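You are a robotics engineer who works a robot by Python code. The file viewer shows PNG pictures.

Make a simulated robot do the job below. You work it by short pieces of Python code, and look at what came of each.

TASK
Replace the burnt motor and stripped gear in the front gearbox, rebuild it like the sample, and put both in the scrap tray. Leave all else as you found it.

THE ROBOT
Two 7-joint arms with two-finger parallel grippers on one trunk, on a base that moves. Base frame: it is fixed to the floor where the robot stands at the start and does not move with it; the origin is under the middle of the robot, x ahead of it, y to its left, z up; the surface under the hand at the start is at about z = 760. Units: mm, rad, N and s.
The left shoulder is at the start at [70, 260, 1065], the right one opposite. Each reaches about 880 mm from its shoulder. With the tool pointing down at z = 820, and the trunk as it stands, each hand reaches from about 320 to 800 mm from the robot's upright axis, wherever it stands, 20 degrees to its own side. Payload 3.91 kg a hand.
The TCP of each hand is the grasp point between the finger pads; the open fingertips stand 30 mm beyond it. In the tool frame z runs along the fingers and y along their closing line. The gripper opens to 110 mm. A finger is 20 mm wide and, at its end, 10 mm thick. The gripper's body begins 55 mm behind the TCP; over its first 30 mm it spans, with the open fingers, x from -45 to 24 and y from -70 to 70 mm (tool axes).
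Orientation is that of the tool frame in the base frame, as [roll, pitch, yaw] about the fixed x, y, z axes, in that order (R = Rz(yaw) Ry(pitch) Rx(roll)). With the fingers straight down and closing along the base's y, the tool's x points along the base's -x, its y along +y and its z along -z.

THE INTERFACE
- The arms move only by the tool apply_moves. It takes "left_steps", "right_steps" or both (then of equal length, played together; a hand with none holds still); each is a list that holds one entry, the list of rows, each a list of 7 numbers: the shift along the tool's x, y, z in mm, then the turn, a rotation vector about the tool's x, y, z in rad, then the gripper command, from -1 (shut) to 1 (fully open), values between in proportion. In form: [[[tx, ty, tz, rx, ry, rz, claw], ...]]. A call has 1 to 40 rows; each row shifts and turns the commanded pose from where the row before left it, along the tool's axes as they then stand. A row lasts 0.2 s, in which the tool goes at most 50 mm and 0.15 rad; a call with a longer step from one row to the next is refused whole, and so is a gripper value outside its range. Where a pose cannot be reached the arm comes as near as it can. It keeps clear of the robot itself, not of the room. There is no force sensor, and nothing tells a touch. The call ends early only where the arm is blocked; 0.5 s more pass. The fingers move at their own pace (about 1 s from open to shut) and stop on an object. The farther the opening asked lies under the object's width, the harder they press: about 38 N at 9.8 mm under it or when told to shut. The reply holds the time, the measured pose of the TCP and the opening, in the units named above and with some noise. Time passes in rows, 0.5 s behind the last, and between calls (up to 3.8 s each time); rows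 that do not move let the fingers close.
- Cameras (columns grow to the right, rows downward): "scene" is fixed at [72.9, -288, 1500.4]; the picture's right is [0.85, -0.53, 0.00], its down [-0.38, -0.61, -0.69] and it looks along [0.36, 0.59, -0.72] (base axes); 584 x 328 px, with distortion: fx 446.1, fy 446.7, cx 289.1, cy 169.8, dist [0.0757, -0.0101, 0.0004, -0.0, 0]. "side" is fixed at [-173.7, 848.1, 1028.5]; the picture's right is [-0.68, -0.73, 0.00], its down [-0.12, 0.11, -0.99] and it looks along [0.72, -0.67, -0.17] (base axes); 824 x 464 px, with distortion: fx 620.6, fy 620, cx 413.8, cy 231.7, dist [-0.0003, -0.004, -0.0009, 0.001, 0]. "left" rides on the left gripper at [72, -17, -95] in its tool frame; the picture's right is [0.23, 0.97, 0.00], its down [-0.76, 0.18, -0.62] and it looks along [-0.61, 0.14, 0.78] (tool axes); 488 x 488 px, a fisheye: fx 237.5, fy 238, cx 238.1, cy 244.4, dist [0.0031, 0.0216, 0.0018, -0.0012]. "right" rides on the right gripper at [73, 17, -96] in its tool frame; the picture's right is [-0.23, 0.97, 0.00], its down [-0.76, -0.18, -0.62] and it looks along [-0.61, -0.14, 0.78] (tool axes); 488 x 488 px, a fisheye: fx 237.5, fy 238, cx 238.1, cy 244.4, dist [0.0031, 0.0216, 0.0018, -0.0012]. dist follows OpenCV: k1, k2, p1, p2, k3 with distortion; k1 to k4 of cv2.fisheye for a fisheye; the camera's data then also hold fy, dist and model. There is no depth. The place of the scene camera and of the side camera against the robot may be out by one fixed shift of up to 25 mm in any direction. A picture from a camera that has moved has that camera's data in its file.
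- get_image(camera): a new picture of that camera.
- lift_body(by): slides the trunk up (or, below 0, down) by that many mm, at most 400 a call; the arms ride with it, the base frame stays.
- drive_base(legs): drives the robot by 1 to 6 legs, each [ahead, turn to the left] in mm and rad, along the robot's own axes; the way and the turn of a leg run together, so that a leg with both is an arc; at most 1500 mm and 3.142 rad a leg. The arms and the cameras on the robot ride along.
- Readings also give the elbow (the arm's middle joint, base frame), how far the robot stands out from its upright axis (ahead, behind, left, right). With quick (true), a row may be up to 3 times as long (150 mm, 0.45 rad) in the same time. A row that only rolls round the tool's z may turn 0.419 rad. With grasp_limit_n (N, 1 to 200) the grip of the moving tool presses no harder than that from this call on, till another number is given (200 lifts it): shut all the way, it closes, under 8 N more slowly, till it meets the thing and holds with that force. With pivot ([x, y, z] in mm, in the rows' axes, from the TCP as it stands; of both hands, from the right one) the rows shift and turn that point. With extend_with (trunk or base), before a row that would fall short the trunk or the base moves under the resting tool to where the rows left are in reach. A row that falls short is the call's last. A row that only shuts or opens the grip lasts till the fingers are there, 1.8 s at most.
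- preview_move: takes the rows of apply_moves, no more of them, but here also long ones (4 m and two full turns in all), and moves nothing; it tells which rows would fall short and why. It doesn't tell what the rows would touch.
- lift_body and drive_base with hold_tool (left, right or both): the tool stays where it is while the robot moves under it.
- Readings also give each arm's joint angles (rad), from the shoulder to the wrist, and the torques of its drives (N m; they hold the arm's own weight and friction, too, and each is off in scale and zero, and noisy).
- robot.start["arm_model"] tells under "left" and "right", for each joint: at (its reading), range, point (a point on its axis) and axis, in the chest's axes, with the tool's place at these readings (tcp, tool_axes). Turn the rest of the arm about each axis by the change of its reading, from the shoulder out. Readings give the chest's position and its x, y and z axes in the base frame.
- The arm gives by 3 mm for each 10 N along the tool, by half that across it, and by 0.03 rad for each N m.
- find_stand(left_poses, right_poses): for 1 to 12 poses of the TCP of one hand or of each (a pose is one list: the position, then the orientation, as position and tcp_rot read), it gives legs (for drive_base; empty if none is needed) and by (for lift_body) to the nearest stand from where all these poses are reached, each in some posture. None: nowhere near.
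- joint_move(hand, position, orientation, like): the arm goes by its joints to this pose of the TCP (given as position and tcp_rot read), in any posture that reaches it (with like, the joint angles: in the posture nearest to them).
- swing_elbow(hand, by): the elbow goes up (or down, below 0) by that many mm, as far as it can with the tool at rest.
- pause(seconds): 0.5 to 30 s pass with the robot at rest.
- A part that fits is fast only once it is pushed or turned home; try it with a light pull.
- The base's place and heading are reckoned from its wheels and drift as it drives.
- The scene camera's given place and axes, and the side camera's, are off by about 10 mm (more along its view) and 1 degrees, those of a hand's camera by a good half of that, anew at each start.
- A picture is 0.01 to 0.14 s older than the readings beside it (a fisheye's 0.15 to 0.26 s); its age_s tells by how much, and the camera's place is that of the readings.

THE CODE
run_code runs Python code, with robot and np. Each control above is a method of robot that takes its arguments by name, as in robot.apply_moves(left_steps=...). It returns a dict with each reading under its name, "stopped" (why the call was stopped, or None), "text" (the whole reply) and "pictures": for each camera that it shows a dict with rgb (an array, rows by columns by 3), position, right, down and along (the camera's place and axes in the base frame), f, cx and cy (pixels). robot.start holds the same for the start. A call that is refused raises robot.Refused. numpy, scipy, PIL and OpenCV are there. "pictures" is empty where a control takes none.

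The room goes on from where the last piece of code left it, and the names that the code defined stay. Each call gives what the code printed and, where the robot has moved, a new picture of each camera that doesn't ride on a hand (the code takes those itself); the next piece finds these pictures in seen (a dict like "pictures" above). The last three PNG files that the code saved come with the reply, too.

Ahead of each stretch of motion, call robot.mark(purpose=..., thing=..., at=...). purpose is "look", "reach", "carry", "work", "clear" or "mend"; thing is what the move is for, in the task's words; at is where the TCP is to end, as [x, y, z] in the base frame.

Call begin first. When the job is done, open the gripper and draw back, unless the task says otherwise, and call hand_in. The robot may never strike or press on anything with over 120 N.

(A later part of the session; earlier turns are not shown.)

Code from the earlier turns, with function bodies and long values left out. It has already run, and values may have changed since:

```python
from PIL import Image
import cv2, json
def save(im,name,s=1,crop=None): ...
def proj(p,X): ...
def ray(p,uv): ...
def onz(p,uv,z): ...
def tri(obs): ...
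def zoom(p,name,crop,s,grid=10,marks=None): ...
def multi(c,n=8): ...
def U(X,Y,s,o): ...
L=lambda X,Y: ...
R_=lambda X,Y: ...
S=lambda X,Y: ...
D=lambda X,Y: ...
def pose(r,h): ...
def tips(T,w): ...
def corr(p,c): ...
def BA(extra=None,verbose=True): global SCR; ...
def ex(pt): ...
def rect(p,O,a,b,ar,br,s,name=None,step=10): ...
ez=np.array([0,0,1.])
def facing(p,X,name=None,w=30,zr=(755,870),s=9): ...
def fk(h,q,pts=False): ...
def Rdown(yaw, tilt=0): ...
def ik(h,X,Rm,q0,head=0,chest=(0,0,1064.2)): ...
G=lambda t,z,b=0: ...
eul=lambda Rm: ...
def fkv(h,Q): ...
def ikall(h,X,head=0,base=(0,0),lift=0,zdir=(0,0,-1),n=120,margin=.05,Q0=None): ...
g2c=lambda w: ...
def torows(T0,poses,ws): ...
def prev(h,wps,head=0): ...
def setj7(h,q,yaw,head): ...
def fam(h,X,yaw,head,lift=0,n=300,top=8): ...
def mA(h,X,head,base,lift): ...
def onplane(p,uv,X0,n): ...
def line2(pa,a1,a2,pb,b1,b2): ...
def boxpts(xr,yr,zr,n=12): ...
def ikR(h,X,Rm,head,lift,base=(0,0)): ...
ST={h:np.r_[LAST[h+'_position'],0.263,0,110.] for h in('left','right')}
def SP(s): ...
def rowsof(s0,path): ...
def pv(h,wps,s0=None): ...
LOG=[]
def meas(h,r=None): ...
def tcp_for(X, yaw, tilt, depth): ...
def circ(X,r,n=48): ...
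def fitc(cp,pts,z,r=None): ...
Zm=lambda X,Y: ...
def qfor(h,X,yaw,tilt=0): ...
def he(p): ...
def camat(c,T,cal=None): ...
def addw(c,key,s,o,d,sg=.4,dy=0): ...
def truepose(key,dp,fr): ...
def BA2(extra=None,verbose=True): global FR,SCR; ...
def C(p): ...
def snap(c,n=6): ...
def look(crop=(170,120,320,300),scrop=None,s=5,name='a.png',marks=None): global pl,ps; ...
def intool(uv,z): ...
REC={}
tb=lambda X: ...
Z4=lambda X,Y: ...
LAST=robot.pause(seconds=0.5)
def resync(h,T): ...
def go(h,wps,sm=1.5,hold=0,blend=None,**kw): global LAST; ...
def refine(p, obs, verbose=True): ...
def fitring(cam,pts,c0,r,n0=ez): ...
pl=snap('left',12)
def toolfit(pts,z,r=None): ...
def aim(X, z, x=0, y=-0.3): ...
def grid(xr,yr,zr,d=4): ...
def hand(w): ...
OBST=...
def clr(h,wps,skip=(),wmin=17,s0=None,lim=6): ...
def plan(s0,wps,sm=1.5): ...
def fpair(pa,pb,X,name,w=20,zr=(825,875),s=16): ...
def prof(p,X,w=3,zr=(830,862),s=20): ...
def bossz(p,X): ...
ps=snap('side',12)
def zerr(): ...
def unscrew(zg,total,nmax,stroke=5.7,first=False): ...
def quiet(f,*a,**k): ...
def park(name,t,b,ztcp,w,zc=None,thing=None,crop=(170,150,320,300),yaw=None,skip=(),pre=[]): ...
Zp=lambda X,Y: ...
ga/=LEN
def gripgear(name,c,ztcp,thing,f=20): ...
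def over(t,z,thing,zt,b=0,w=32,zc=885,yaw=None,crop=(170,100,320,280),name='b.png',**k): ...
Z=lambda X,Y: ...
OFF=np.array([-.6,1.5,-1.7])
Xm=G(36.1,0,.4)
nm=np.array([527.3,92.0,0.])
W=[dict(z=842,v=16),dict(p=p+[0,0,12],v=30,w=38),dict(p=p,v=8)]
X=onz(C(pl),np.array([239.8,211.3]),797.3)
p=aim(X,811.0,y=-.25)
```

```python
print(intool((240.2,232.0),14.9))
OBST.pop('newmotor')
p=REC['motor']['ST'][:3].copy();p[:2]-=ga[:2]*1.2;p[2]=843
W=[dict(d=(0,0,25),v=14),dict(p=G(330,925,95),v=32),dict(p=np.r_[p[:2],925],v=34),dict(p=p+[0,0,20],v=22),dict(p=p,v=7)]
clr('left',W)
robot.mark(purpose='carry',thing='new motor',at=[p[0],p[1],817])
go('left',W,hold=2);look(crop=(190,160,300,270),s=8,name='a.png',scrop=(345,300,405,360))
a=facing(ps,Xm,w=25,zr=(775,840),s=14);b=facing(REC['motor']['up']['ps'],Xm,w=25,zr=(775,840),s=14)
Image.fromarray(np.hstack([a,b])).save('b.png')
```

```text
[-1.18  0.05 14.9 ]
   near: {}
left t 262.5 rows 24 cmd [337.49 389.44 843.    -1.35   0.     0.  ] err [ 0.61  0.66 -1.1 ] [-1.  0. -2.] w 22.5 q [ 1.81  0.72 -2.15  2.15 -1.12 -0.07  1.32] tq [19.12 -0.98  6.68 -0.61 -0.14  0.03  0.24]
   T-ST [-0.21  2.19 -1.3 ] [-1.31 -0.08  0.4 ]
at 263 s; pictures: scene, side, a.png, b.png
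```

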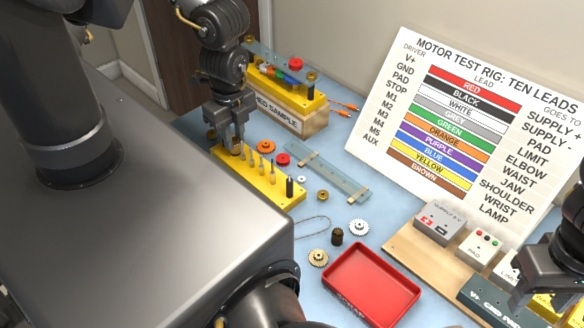

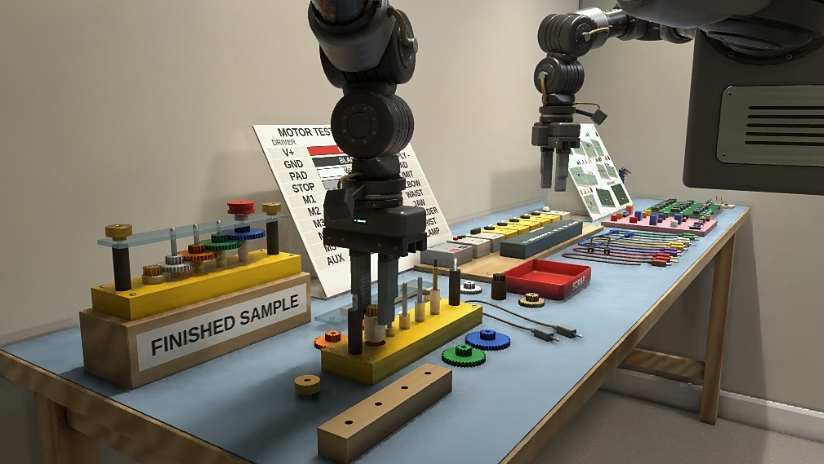

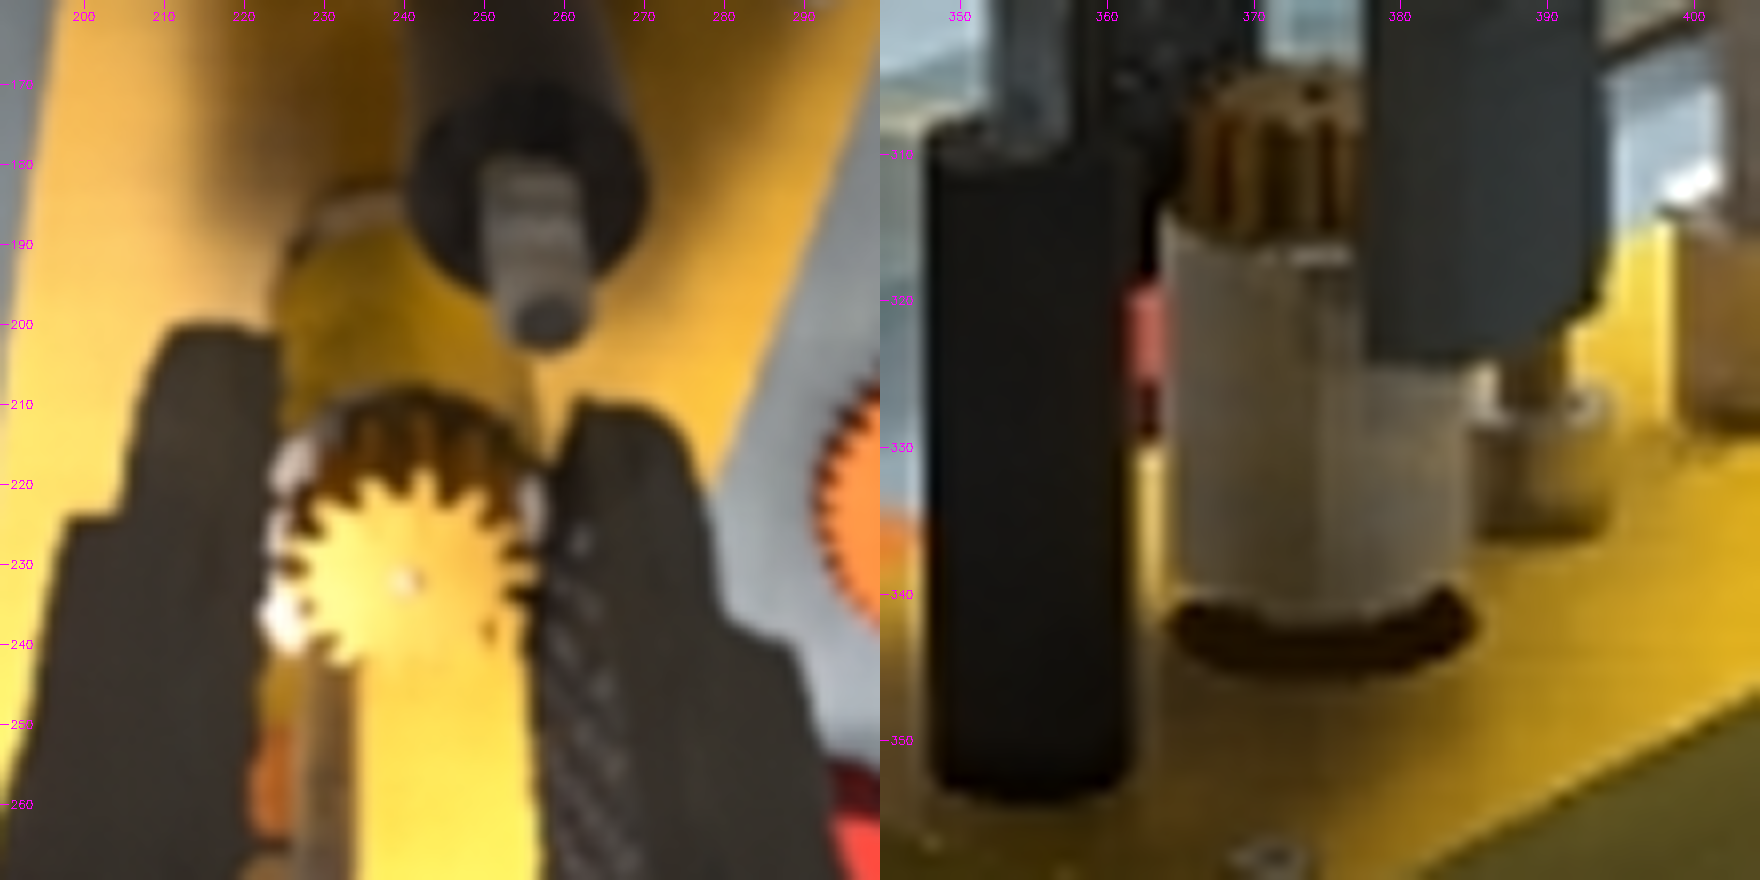

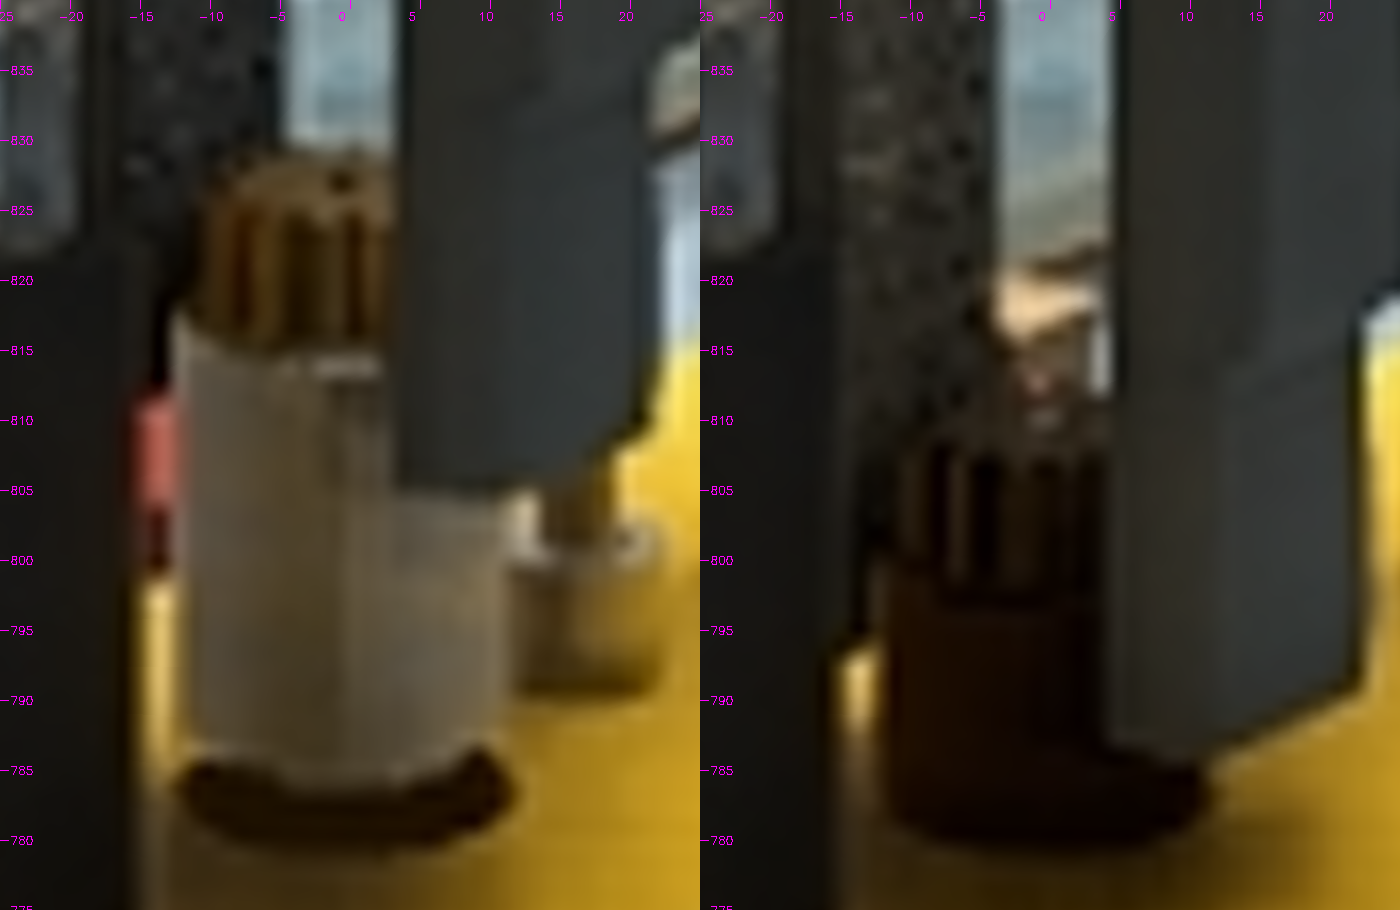

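```python
OBST['motor']=(36.3,0,12,784,802)
robot.mark(purpose='work',thing='new motor',at=[337.6,389.4,817])
go('left',[dict(p=[337.65,389.35,833],v=3)],sm=1)
e=zerr();print(e)
if e<0.3:
    go('left',[dict(z=818.5,v=4)],sm=1,hold=1);print(zerr())
look(crop=(190,160,300,270),s=8,name='a.png',scrop=(345,300,405,360))
a=facing(ps,Xm,w=25,zr=(775,840),s=14);b=facing(REC['motor']['ps'],Xm,w=25,zr=(775,840),s=14)
Image.fromarray(np.hstack([a,b])).save('b.png')
```

```text
left t 263.9 rows 5 cmd [337.65 389.35 833.    -1.35   0.     0.  ] err [-0.95  2.65 -2.2 ] [-2. -2.  1.] w 22.5 q [ 1.79  0.72 -2.15  2.14 -1.11 -0.09  1.31] tq [18.04 -1.14  6.52 -0.28 -0.29  0.04  0.19]
-2.4377127109710273
left t 265.2 rows 6 cmd [337.65 389.35 818.5   -1.35   0.     0.  ] err [-0.85  2.55 -0.4 ] [-4. -0. -2.] w 22.5 q [ 1.76  0.72 -2.16  2.12 -1.1  -0.11  1.29] tq [18.4   0.1   6.24 -1.01 -0.41 -0.42  0.15]
-1.1126065299030188
   T-ST [-0.86  2.95 -1.11] [-3.65  0.15 -1.  ]
at 265 s; pictures: scene, side, a.png, b.png
```

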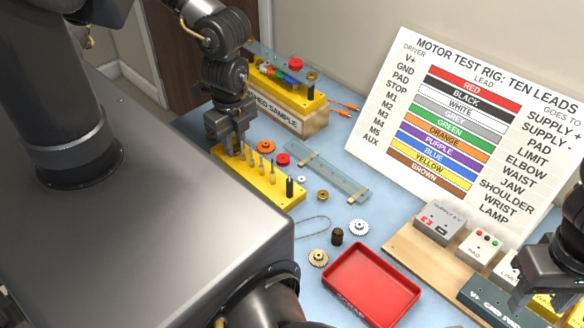

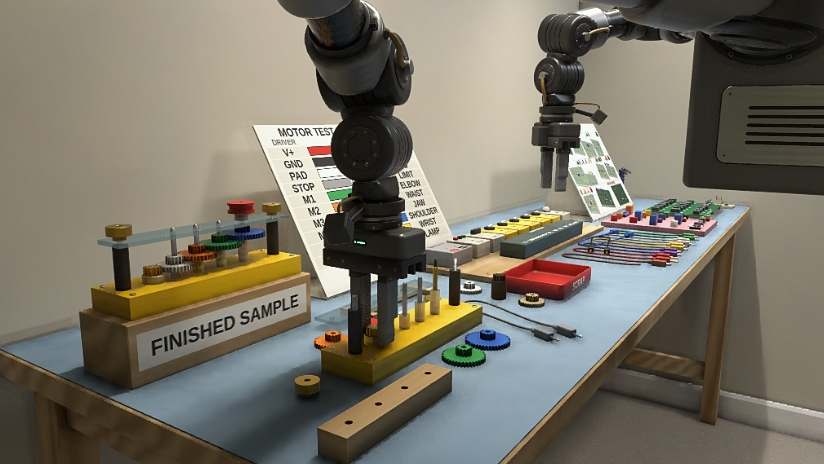

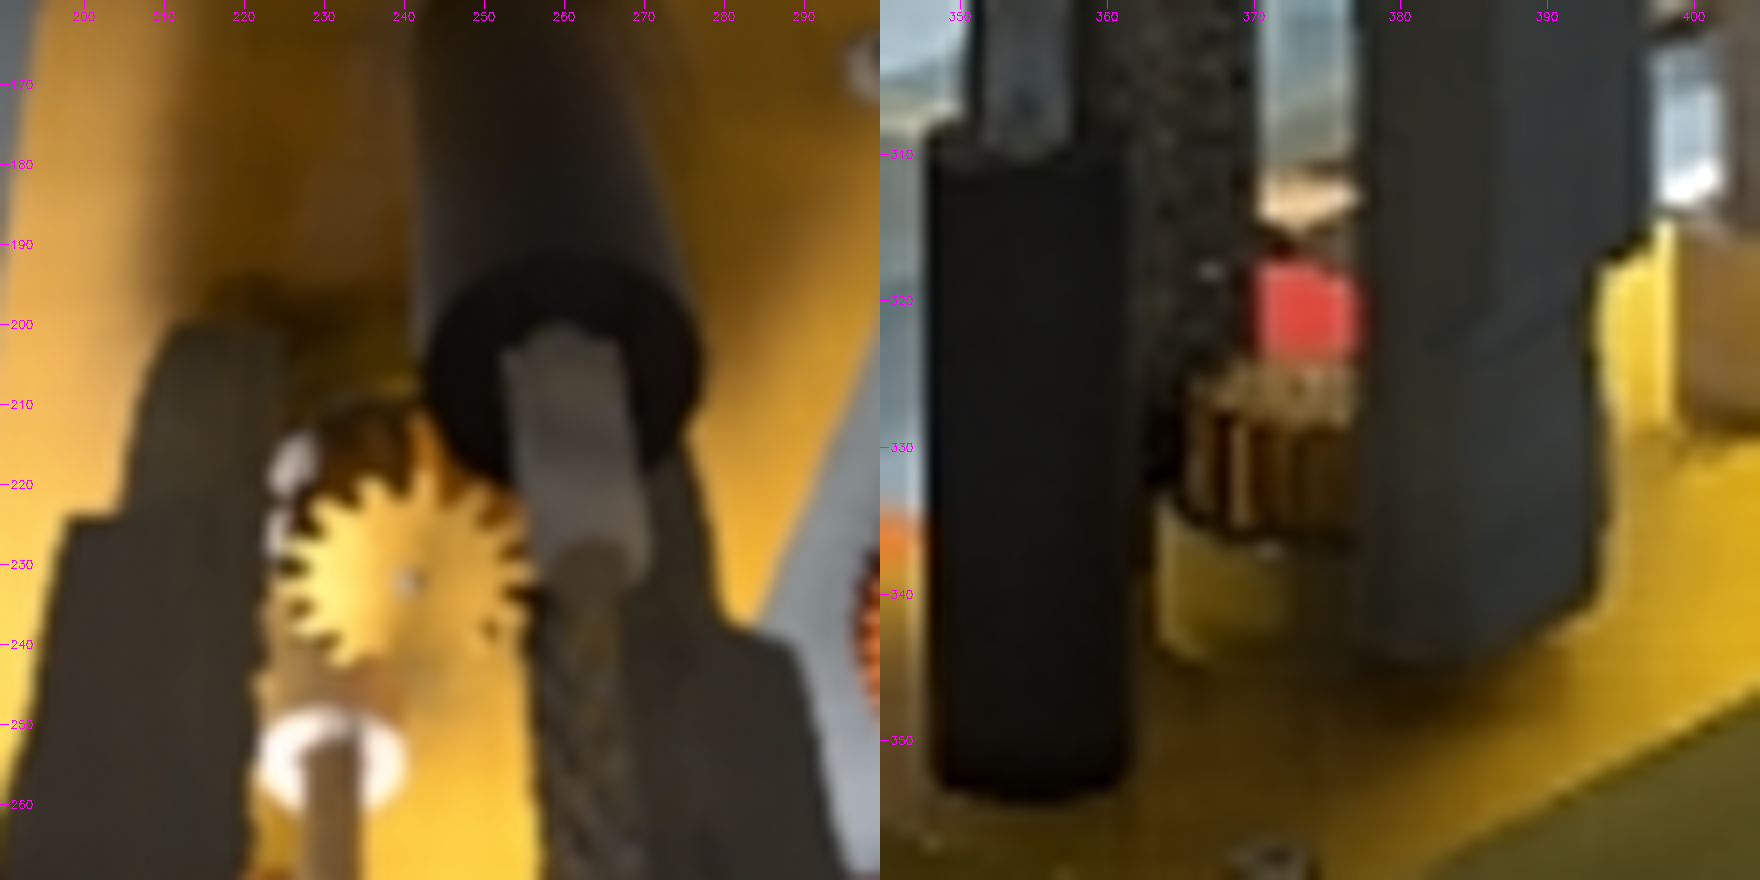

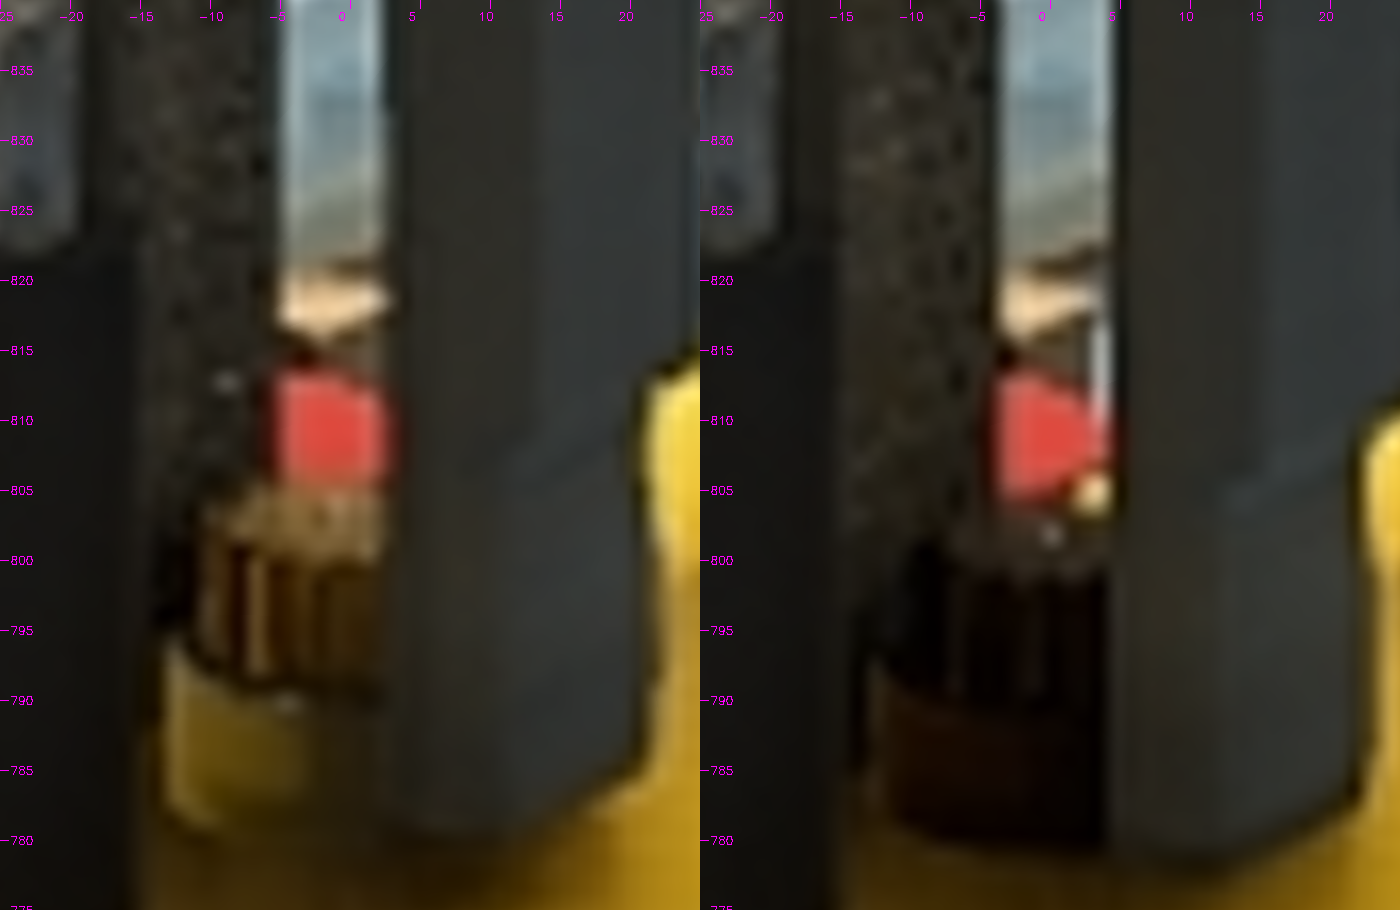

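```python
go('left',[dict(p=[337.7,388.6,812],v=2.2)],sm=1,hold=1)
look(crop=(190,160,300,270),s=8,name='a.png',scrop=(345,300,405,360));REC['newmotor']['press']=dict(ST=ST['left'].copy(),pl=pl,ps=ps)
a=facing(ps,Xm,w=25,zr=(775,840),s=14);b=facing(REC['motor']['ps'],Xm,w=25,zr=(775,840),s=14)
Image.fromarray(np.hstack([a,b])).save('b.png')
```

```text
left t 266.3 rows 5 cmd [337.7  388.6  812.    -1.35   0.     0.  ] err [-0.7  1.4  5.7] [ 4. -3.  2.] w 22.5 q [ 1.75  0.71 -2.16  2.12 -1.1  -0.12  1.29] tq [11.73 -1.97  3.89 -0.26  0.69  0.17  0.29]
   T-ST [-1.1   2.09  4.43] [ 3.73 -3.6   1.44]
at 266 s; pictures: scene, side, a.png, b.png
```

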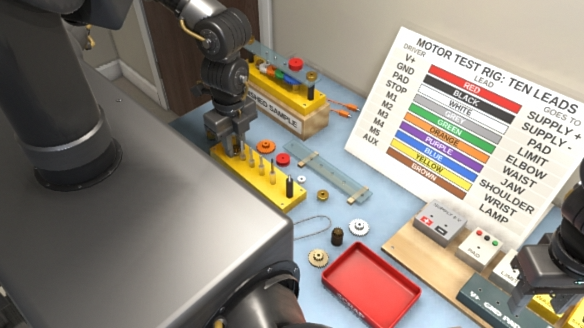

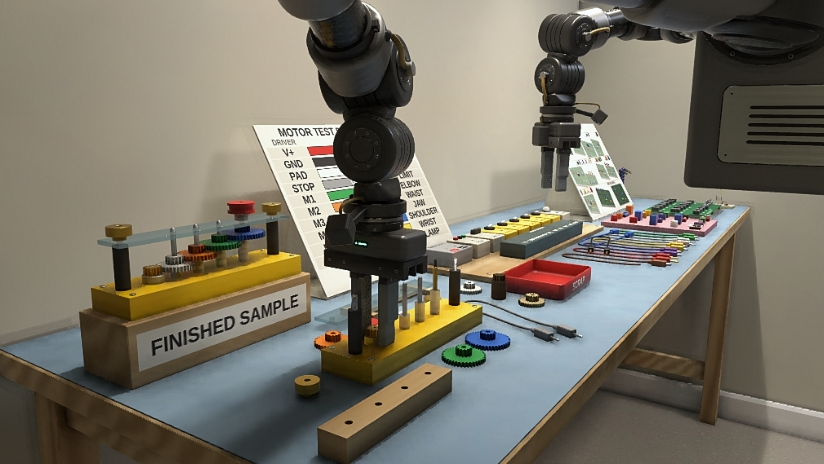

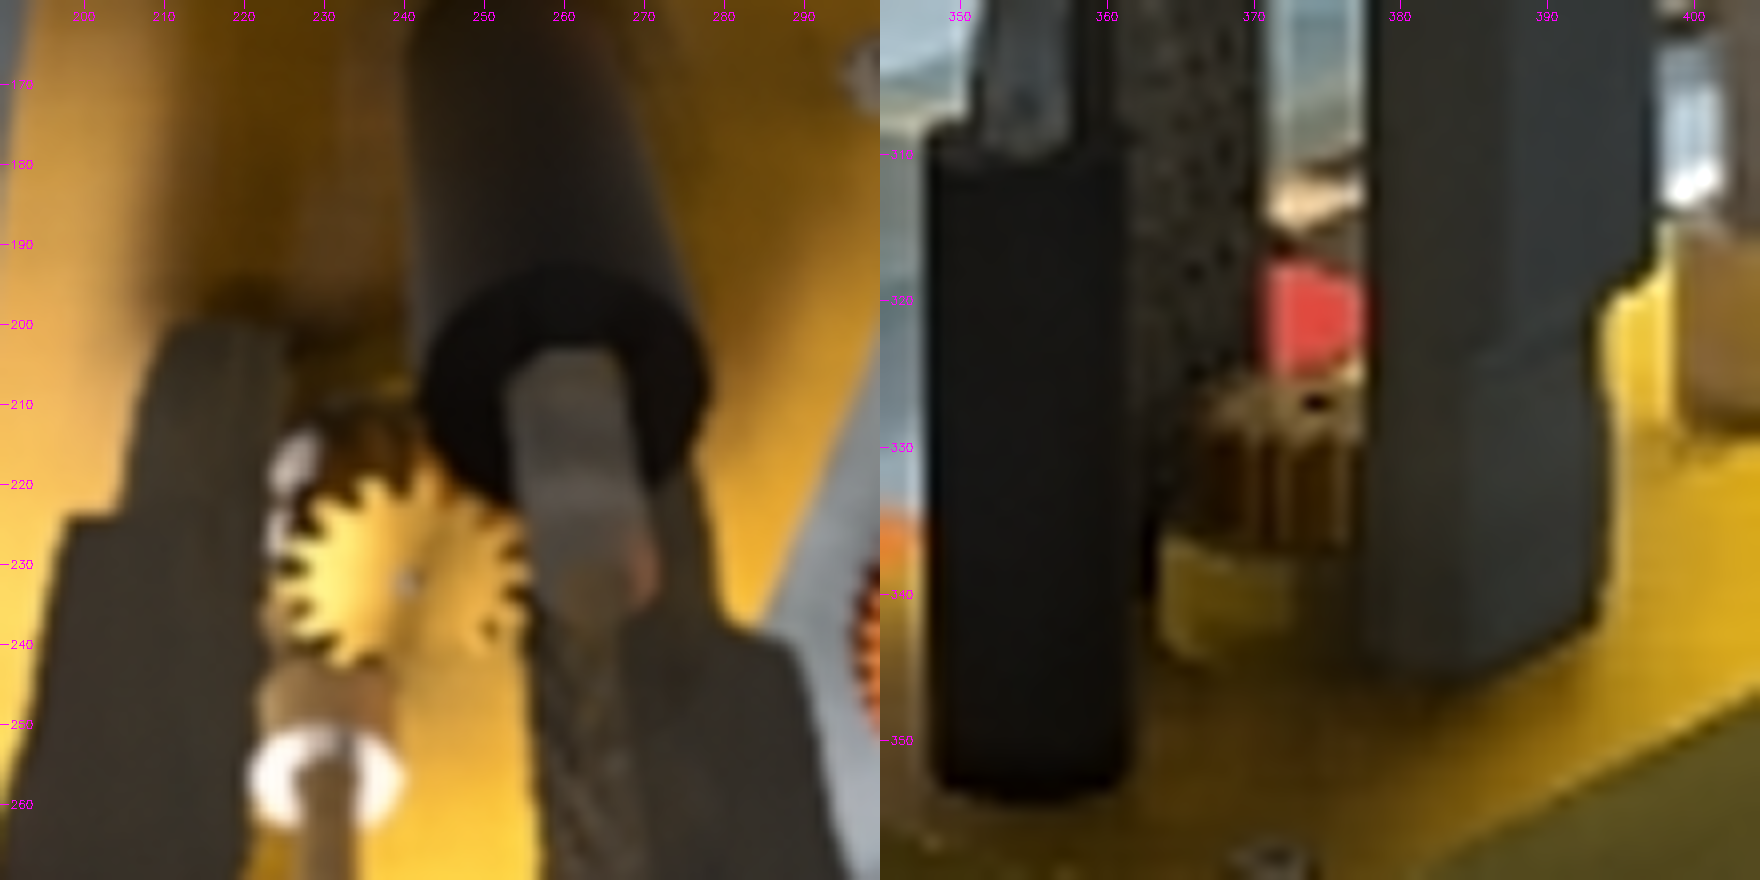

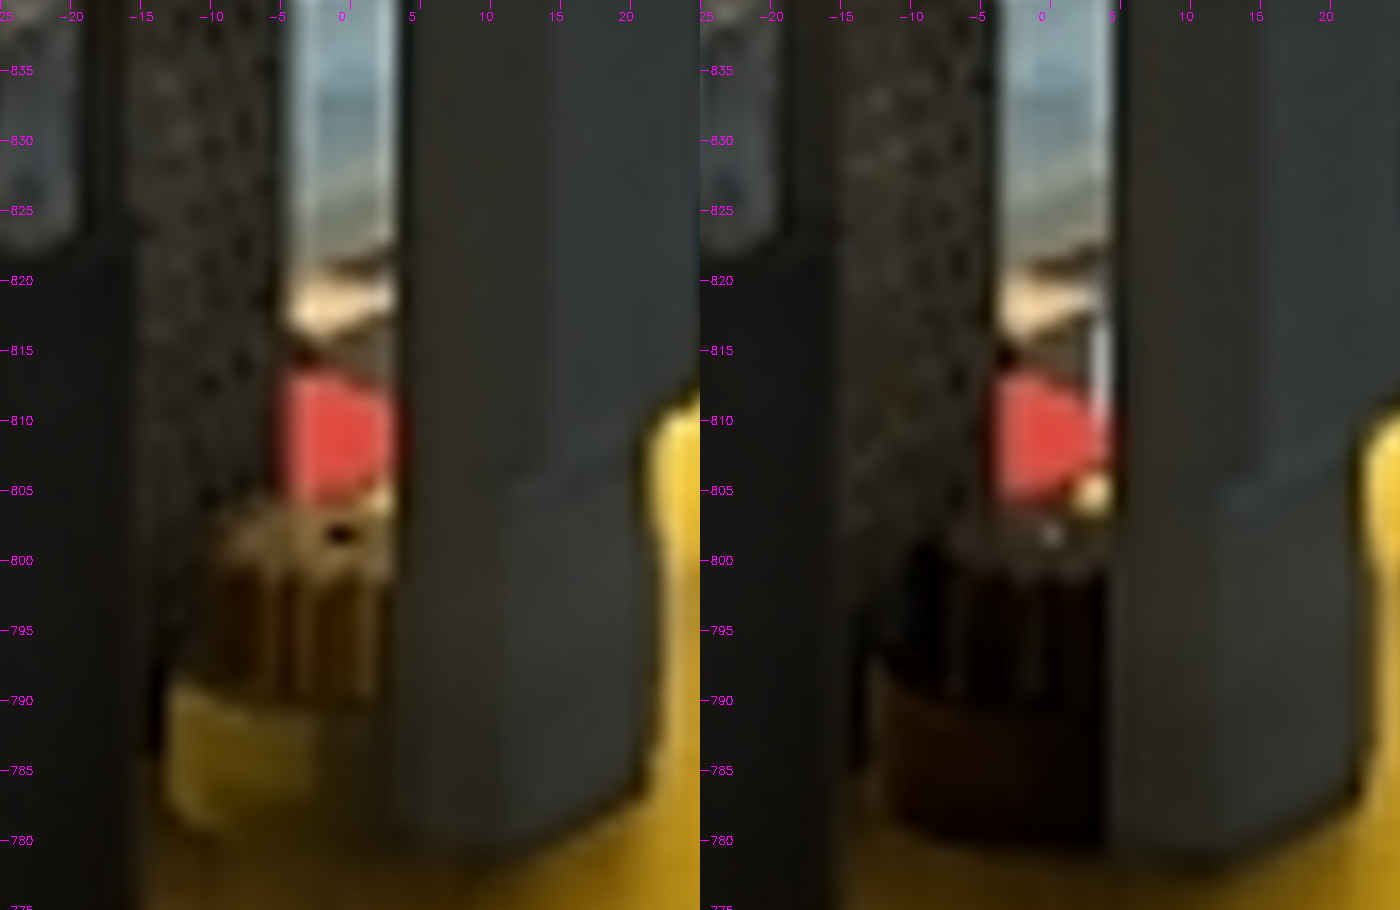

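```python
go('left',[dict(z=819.6,v=2.6)],sm=1,hold=1)
look(crop=(190,160,300,270),s=8,name='a.png',scrop=(345,300,405,360));REC['newmotor']['pull']=dict(ST=ST['left'].copy(),pl=pl,ps=ps)
a=facing(ps,Xm,w=25,zr=(775,840),s=14);b=facing(REC['newmotor']['press']['ps'],Xm,w=25,zr=(775,840),s=14)
Image.fromarray(np.hstack([a,b])).save('b.png')
```

```text
left t 267.4 rows 5 cmd [337.7  388.6  819.6   -1.35   0.     0.  ] err [-0.1  2.  -0.5] [-2.  0. -1.] w 22.5 q [ 1.76  0.71 -2.17  2.12 -1.09 -0.12  1.29] tq [18.76 -0.68  6.6  -0.27 -0.2   0.08  0.27]
   T-ST [-0.21  2.19 -0.93] [-2.36  0.12 -0.07]
at 267 s; pictures: scene, side, a.png, b.png
```

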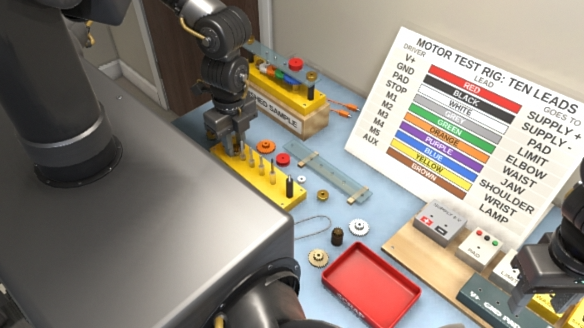

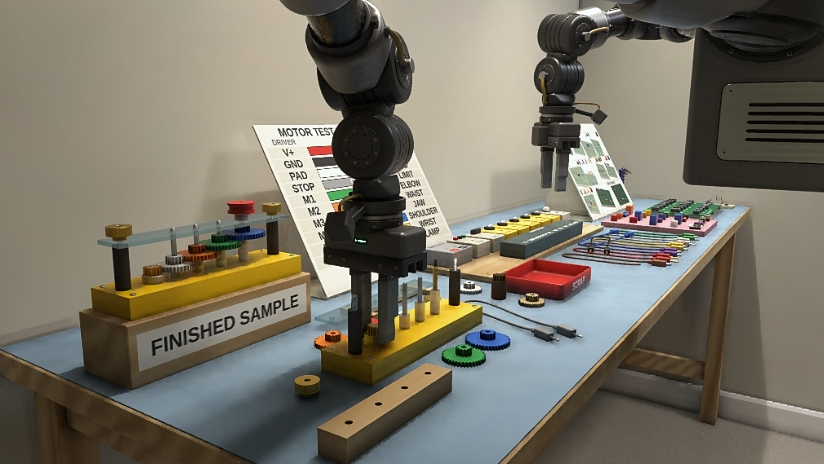

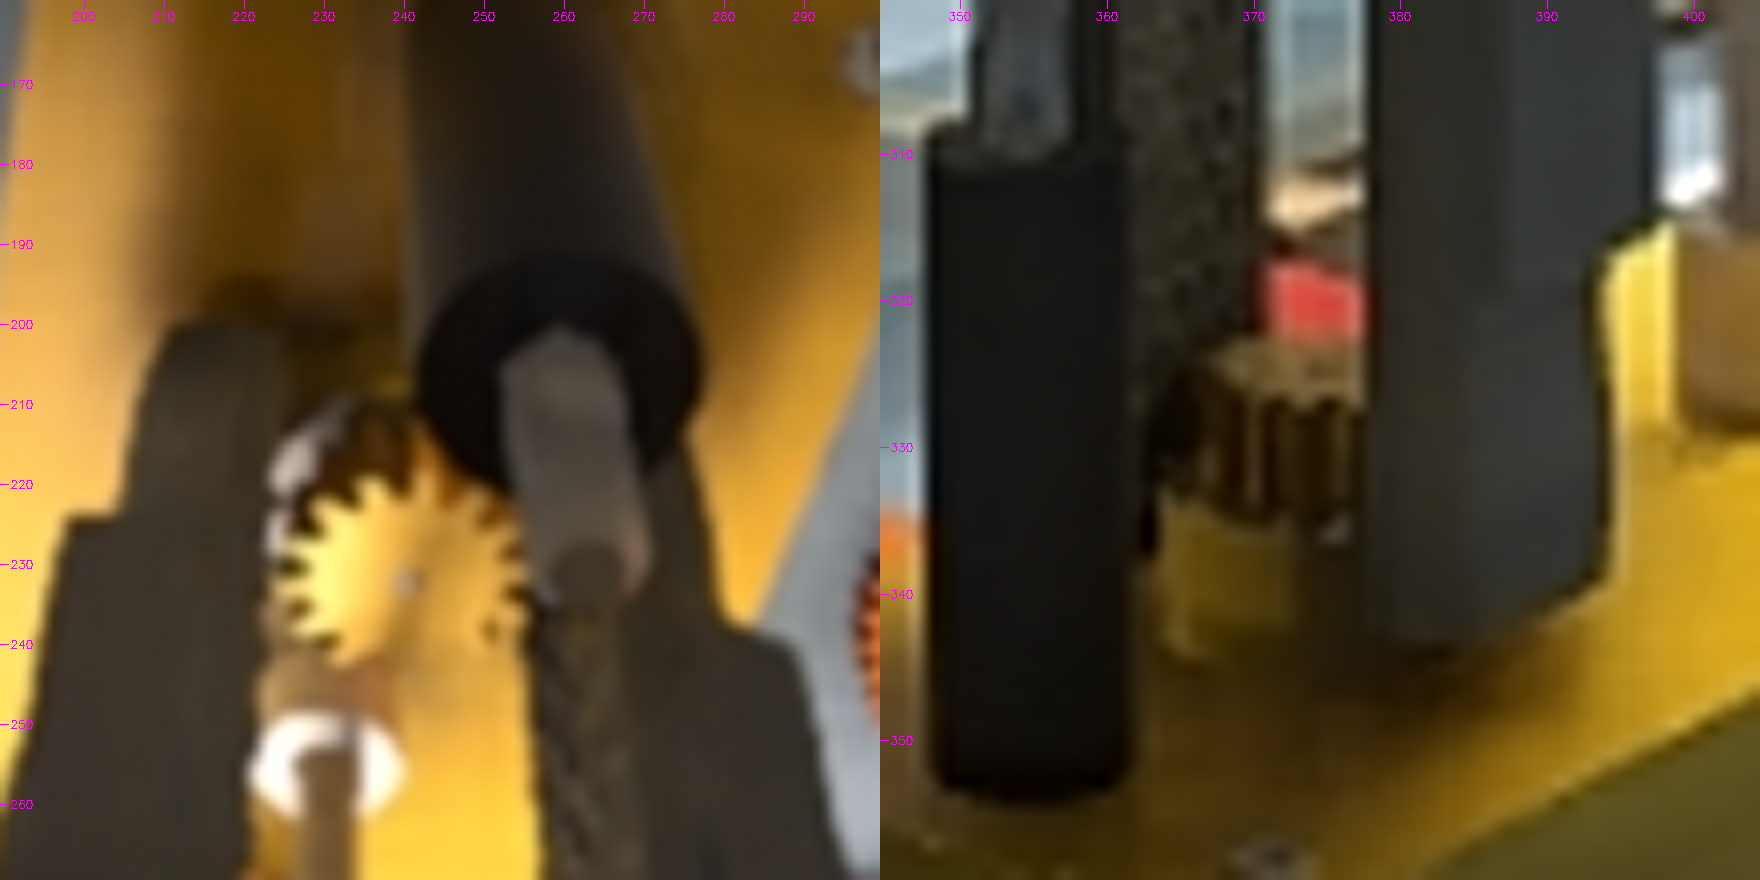

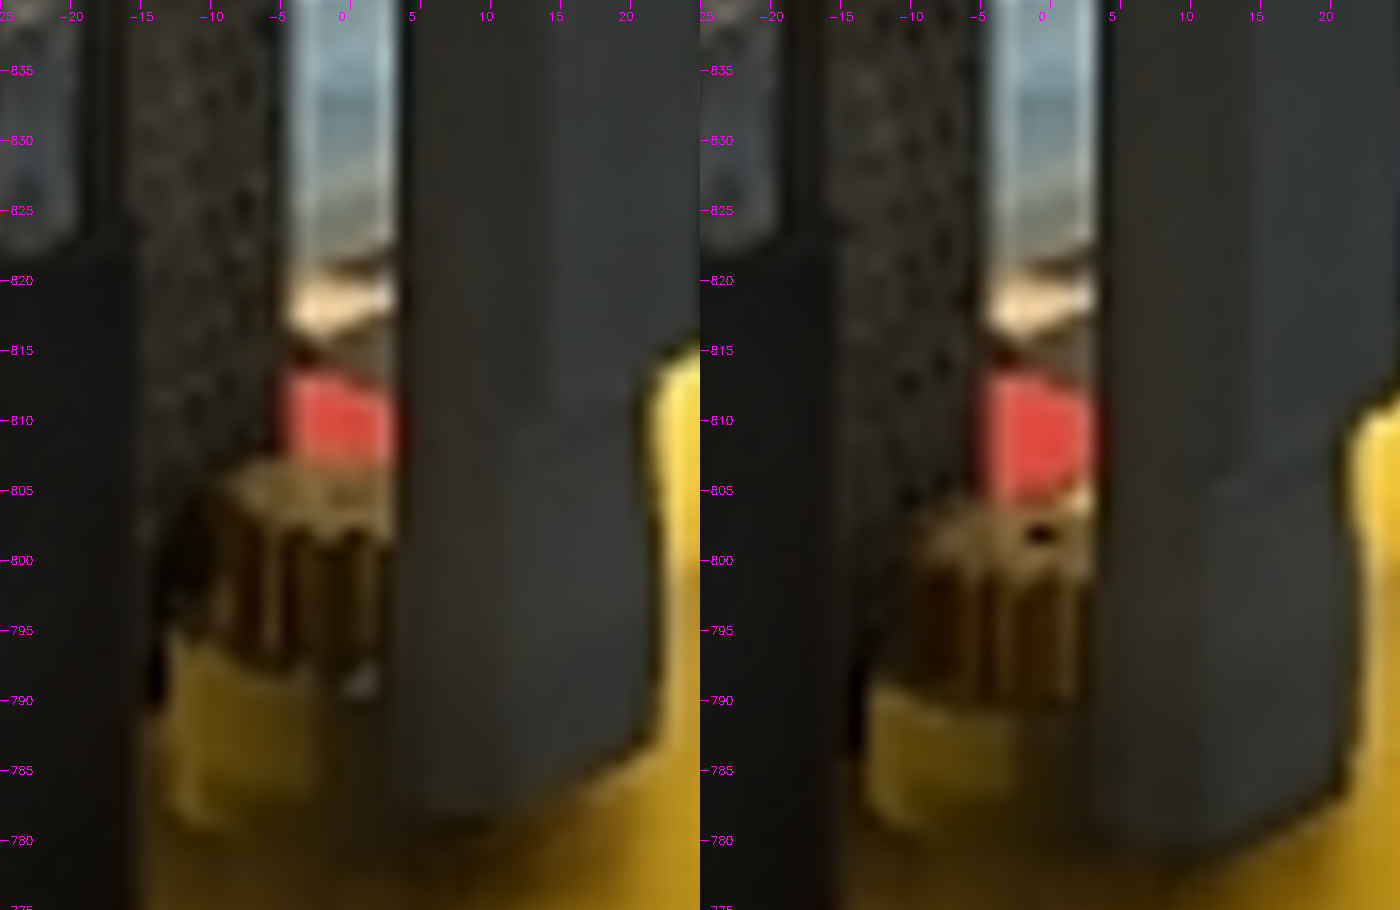

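```python
for i,(h,s,r) in enumerate(LOG):
    if h!='left': continue
    p,Rm=pose(r,h)
    if r['time']<75 or r['time']>185: print(i,r['time'],s.round(1),(p-s[:3]).round(1),r['left_grip_width'],np.array(r['left_joint torques'])[:4])
print(LAST['text'])
```

```text
13 43.5 [365.5 263.3 908.   -1.4   0.   56. ] [ 1.5  0.6 -0.9] 55.6 [19.53  0.56  5.67 -1.65]
14 44.8 [364.1 264.4 875.5  -1.4   0.   50. ] [ 1.2 -0.8  0.4] 50.4 [19.72  1.06  5.9  -1.4 ]
15 45.6 [364.1 264.4 875.5  -1.4   0.    0. ] [ 1.6 -0.5  0.3] 33.2 [19.   -0.04  5.56 -0.93]
16 46.8 [364.1 264.4 883.5  -1.4   0.    0. ] [-0.5 -0.2 -0.4] 33.2 [19.61  0.96  5.82 -1.37]
17 48.5 [427.4 329.7 795.   -1.4   0.    0. ] [-43.9 -41.4  98.7] 0.0 [20.03  0.44  5.85 -2.12]
18 51.4 [365.2 264.4 925.   -1.4   0.   52. ] [-0.6  1.9 -1. ] 52.5 [18.32  0.12  5.85 -2.14]
19 52.7 [367.  257.2 893.4  -1.4   0.1  48. ] [-0.6  0.2 -0.6] 48.5 [18.96  1.74  5.37 -1.58]
20 53.9 [367.  257.2 893.4  -1.4   0.1   0. ] [-0.7  0.5 -1.1] 32.8 [19.14  0.71  6.06 -1.85]
21 56.1 [365.3 263.  921.   -1.4   0.    0. ] [ 0.4  1.6 -1.6] 32.8 [19.6   0.09  5.88 -2.08]
22 58.4 [427.6 328.4 795.3  -1.4   0.    0. ] [ 0.1  2.6 -1. ] 32.8 [22.36  0.56  6.19 -1.11]
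23 59.2 [427.6 328.4 791.7  -1.4   0.    0. ] [ 0.   1.1 -0.9] 32.8 [21.65  0.02  6.29 -1.16]
24 60.0 [427.6 328.4 791.7  -1.4   0.   46. ] [ 0.2  1.  -1.1] 45.8 [22.02 -0.04  6.73 -1.15]
25 62.5 [365.5 262.9 889.3  -1.4   0.   34. ] [-0.5  0.4 -0.6] 34.6 [19.62  0.43  6.6  -1.17]
26 64.1 [365.6 262.7 870.   -1.4   0.   30. ] [ 0.3  0.8 -2.2] 30.1 [20.32  0.93  6.65 -1.04]
27 65.6 [365.6 262.7 870.   -1.4   0.    0. ] [ 0.2  1.  -2.1] 16.9 [19.78  0.33  6.36 -1.6 ]
28 67.2 [365.6 262.7 898.   -1.4   0.    0. ] [-0.7  1.3 -1. ] 16.9 [19.65  1.06  6.53 -1.67]
29 69.0 [435.3 253.5 791.5  -1.4   0.    0. ] [-0.6  0.5  5.8] 16.9 [15.86 -0.01  3.9  -1.89]
30 69.8 [435.3 253.5 791.5  -1.4   0.   30. ] [-0.7  0.6  5.7] 30.0 [16.07 -0.4   3.68 -2.83]
31 74.8 [376.9 212.4 890.1  -5.9   0.   42. ] [ 0.5  0.8 -0.7] 41.8 [19.67  1.55  5.69 -2.12]
77 185.3 [353.  318.  860.3  -1.3   0.   50. ] [-1.   0.5 -1.5] 50.6 [19.49 -0.42  6.68 -1.12]
78 186.4 [353.  318.  860.3  -1.3   0.    0. ] [-0.5  0.3 -1.6] 39.4 [19.12  0.    6.66 -0.32]
79 187.4 [353.  318.  868.3  -1.3   0.    0. ] [-1.1  0.8 -3. ] 39.4 [20.15  0.22  6.8  -0.93]
80 189.3 [353.5 318.1 898.3  -1.3   0.    0. ] [-0.6  1.9 -0.6] 39.4 [18.99  0.03  6.92 -1.5 ]
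81 192.2 [493.8 246.3 799.6  -1.3   0.    0. ] [-0.9  2.5 -2.3] 39.4 [23.4   0.66  7.06 -1.44]
82 193.0 [493.8 246.3 794.8  -1.3   0.    0. ] [-0.2  1.2 -0.5] 39.4 [21.75  1.51  6.48 -1.1 ]
83 194.0 [493.8 246.3 794.8  -1.3   0.   52. ] [-0.3  1.5 -1.8] 52.5 [23.68  1.43  6.66 -1.53]
84 196.9 [366.  263.  873.4  -1.3   0.   32. ] [-0.8  2.3 -1. ] 32.4 [19.98  0.96  6.65 -1.03]
85 198.4 [365.7 264.5 855.7  -1.3   0.   30. ] [-1.1  0.8 -2.1] 29.7 [19.73  0.15  6.63 -0.95]
86 199.8 [365.7 264.5 855.7  -1.3   0.    0. ] [-1.1  1.  -2.4] 15.3 [19.47  1.59  6.31 -0.79]
87 201.2 [365.7 264.5 867.7  -1.3   0.    0. ] [-0.5  1.3 -0.7] 15.3 [20.25  0.87  7.06 -1.34]
88 203.1 [365.7 264.5 905.7  -1.3   0.    0. ] [ 0.7  1.1 -2.3] 15.3 [19.83  1.23  6.89 -2.1 ]
89 205.2 [290.6 244.2 798.1  -1.3   0.    0. ] [-1.   1.2 -2.1] 15.3 [16.97  0.1   5.25  0.61]
90 206.0 [290.6 244.2 798.1  -1.3   0.   30. ] [-1.2  0.9 -2.5] 30.0 [17.87  0.34  5.59  0.99]
91 208.6 [358.3 298.4 865.4  -1.3   0.   32. ] [-0.8 -0.2 -2.7] 31.3 [19.34 -0.35  6.97 -0.57]
92 209.8 [358.  298.9 848.8  -1.3   0.   30. ] [-2.5  1.5 -2.8] 29.6 [19.51 -0.15  6.44 -0.65]
93 211.3 [358.  298.9 848.8  -1.3   0.    0. ] [-2.8  1.9 -3.1] 15.3 [19.6  -0.33  6.47 -0.9 ]
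94 212.6 [358.  298.9 860.8  -1.3   0.    0. ] [ 0.3  1.6 -2.6] 15.2 [19.92  0.32  6.73 -1.05]
95 213.9 [358.  298.9 891.8  -1.3   0.    0. ] [-1.   0.6 -2. ] 15.2 [18.84 -0.11  6.69 -0.99]
96 216.0 [276.8 306.8 799.1  -1.3   0.    0. ] [-0.9  1.8 -2.2] 15.2 [17.67  0.32  5.66  1.  ]
97 216.6 [276.8 306.8 799.1  -1.3   0.   30. ] [-0.8  1.7 -2.3] 30.2 [17.6   0.66  5.18  1.19]
98 219.0 [351.2 331.4 858.   -1.3   0.   32. ] [-1.7  1.9 -1.4] 31.6 [18.69 -0.53  6.64 -0.77]
99 220.3 [350.4 332.  839.5  -1.3   0.   30. ] [-1.   2.3 -0.4] 29.7 [18.08  0.52  5.83 -0.28]
100 221.7 [350.4 332.  839.5  -1.3   0.    0. ] [-0.8  2.1 -0.3] 15.7 [17.61 -0.31  6.51 -0.76]
101 223.0 [350.4 332.  851.5  -1.3   0.    0. ] [-1.2  2.1 -2. ] 15.7 [19.2  -0.58  6.51 -0.97]
102 224.7 [350.4 332.  890.5  -1.3   0.    0. ] [-0.1  1.  -2.7] 15.7 [19.4  -0.31  6.73 -1.4 ]
103 226.6 [417.7 390.4 799.   -1.3   0.    0. ] [-0.8  2.  -0.8] 15.7 [21.03  0.62  7.06 -0.71]
104 227.4 [417.7 390.4 799.   -1.3   0.   30. ] [-0.7  2.1 -1. ] 30.9 [21.45 -0.35  6.93 -0.79]
105 229.9 [344.4 360.8 850.   -1.3   0.   32. ] [ 0.1  2.8 -2.8] 31.6 [19.31 -0.6   6.21 -0.76]
106 231.2 [342.4 364.  832.4  -1.3   0.   30. ] [ 0.7  1.4 -1. ] 29.4 [17.87 -0.34  6.53 -0.31]
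107 232.1 [342.4 364.  832.4  -1.3   0.    0. ] [ 1.   1.3 -0.8] 15.6 [19.04 -0.21  6.53 -0.4 ]
108 233.4 [342.4 364.  844.4  -1.3   0.    0. ] [-0.5  1.1 -1.7] 15.6 [18.86 -0.62  6.61 -0.59]
109 235.2 [342.4 364.  892.4  -1.3   0.    0. ] [-0.9  1.2 -1.6] 15.6 [18.73 -1.52  6.88 -0.85]
110 238.9 [351.5  65.  799.7  -1.3   0.    0. ] [ 0.5  1.4 -0.1] 15.6 [18.51  1.39  6.87 -0.87]
111 239.5 [351.5  65.  799.7  -1.3   0.   30. ] [-0.4  2.9 -0.8] 29.6 [18.55  1.82  6.97 -0.49]
112 243.4 [337.9 388.6 841.7  -1.3   0.   36. ] [ 0.   2.3 -1.2] 36.0 [18.67 -0.52  6.33 -0.52]
113 244.8 [337.8 388.3 816.8  -1.3   0.   36. ] [-1.6  2.4 -1.7] 36.0 [18.34 -0.05  6.49 -0.19]
114 245.5 [337.8 388.3 816.8  -1.3   0.    0. ] [-1.4  2.4 -1.8] 22.4 [18.3  -0.32  6.47 -0.39]
115 246.8 [337.8 388.3 824.8  -1.3   0.    0. ] [ 0.   2.2 -1.4] 22.4 [18.5  -0.49  6.59 -0.42]
116 248.5 [337.8 388.3 866.8  -1.3   0.    0. ] [ 0.5  2.3 -1. ] 22.4 [18.02 -1.89  6.6  -1.18]
117 252.5 [406.6  75.4 812.3  -1.4   0.    0. ] [-0.4  1.9  0.2] 22.4 [19.59  2.65  6.69 -1.58]
118 253.3 [406.6  75.4 812.3  -1.4   0.   36. ] [-0.4  2.3 -0.2] 36.6 [19.99  1.41  7.08 -1.32]
119 255.6 [527.9  90.5 835.7  -1.4   0.   38. ] [-0.2  0.9 -1.7] 38.4 [23.06  3.04  6.27 -2.68]
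120 256.8 [527.6  90.8 813.   -1.4   0.   34. ] [-0.3  2.3 -0.1] 34.0 [23.17  1.57  5.69 -3.05]
121 257.6 [527.6  90.8 813.   -1.4   0.    0. ] [-1.5  1.7 -0.5] 22.5 [22.7   1.78  5.74 -3.26]
122 262.5 [337.5 389.4 843.   -1.4   0.    0. ] [ 0.6  0.7 -1.1] 22.5 [19.12 -0.98  6.68 -0.61]
123 263.9 [337.6 389.4 833.   -1.4   0.    0. ] [-0.9  2.6 -2.2] 22.5 [18.04 -1.14  6.52 -0.28]
124 265.2 [337.6 389.4 818.5  -1.4   0.    0. ] [-0.8  2.5 -0.4] 22.5 [18.4   0.1   6.24 -1.01]
125 266.3 [337.7 388.6 812.   -1.4   0.    0. ] [-0.7  1.4  5.7] 22.5 [11.73 -1.97  3.89 -0.26]
126 267.4 [337.7 388.6 819.6  -1.4   0.    0. ] [-0.1  2.  -0.5] 22.5 [18.76 -0.68  6.6  -0.27]
time: 267.4
left_position: [337.6, 390.6, 819.1]
left_tcp_rot: [-3.141, 0.002, 1.791]
left_grip_width: 22.5
left_joint angles: [1.758, 0.712, -2.168, 2.121, -1.089, -0.115, 1.293]
left_joint torques: [18.76, -0.68, 6.6, -0.27, -0.2, 0.08, 0.27]
left_elbow: [233.3, 569.9, 1195.5]
right_position: [519.0, -231.0, 929.5]
right_tcp_rot: [-3.138, 0.005, -2.075]
right_grip_width: 49.6
right_joint angles: [2.025, 0.908, -2.096, 2.119, -1.292, 0.148, 1.929]
right_joint torques: [17.04, -3.3, 7.47, -2.65, -0.08, 0.09, -0.06]
right_elbow: [435.0, -444.5, 1255.5]
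left joints allow a turn about the tool's z of: [4.363, -1.571]
trunk travel left (down, up): [-665.0, 275.0]
robot x, y, heading: [-2.3, -0.2, 0.266]
stands out: [500.0, 284.0, 567.0, 619.0]
chest position: [-0.0, -0.4, 1156.4]
chest axes: [[0.9657, 0.2596, -0.0001], [-0.2596, 0.9657, 0.0], [0.0001, 0.0001, 1.0]]
at 267 s; pictures: none, as the robot has not moved
```

```python
def prof(p,X,xr,zr,ch=(1,-1,0)):
    d=(X-C(p)['position'])*[1,1,0];d/=np.linalg.norm(d);a=np.cross(d,ez)
    A=np.linspace(xr[0],xr[1],9);Z=np.arange(zr[0],zr[1],.05)
    P=(X*[1,1,0])[None,None]+A[None,:,None]*a+Z[:,None,None]*ez
    uv=proj(C(p),P.reshape(-1,3)).astype(np.float32).reshape(len(Z),len(A),2)
    im=cv2.remap(p['rgb'].astype(np.float32),uv[...,0].copy(),uv[...,1].copy(),cv2.INTER_CUBIC)
    return Z,(im@np.array(ch,float)).mean(1)
def mtop(p):
    Z,v=prof(p,Xm,(-2.5,1),(800,811));lo=v[:20].mean();hi=v[-30:].mean();return Z[np.argmax(v>(lo+hi)/2)]
print('top edge: old home',mtop(REC['motor']['ps']),'press',mtop(REC['newmotor']['press']['ps']),'pull',mtop(ps))
robot.mark(purpose='work',thing='new motor',at=[337.7,388.6,817])
go('left',[dict(z=838.5,v=8),dict(z=838.5,n=.5),dict(z=833,v=4),dict(z=818,v=7),dict(z=807.5,v=3.5)],sm=1,hold=2)
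look(crop=(190,160,300,270),s=8,name='a.png',scrop=(345,300,405,360));print(mtop(ps))
```

```text
top edge: old home 804.8499999999956 press 804.9499999999955 pull 807.2999999999934
left t 270.1 rows 13 cmd [337.7  388.6  807.5   -1.35   0.     0.  ] err [-0.9  1.8  7.9] [ 3. -2. -1.] w 22.5 q [ 1.74  0.71 -2.16  2.11 -1.09 -0.13  1.28] tq [10.88 -1.14  2.92 -0.85  0.87 -0.28  0.21]
   T-ST [-0.81  1.64  8.37] [ 2.95 -2.41 -1.34]
804.9499999999955
at 270 s; pictures: scene, side, a.png
```

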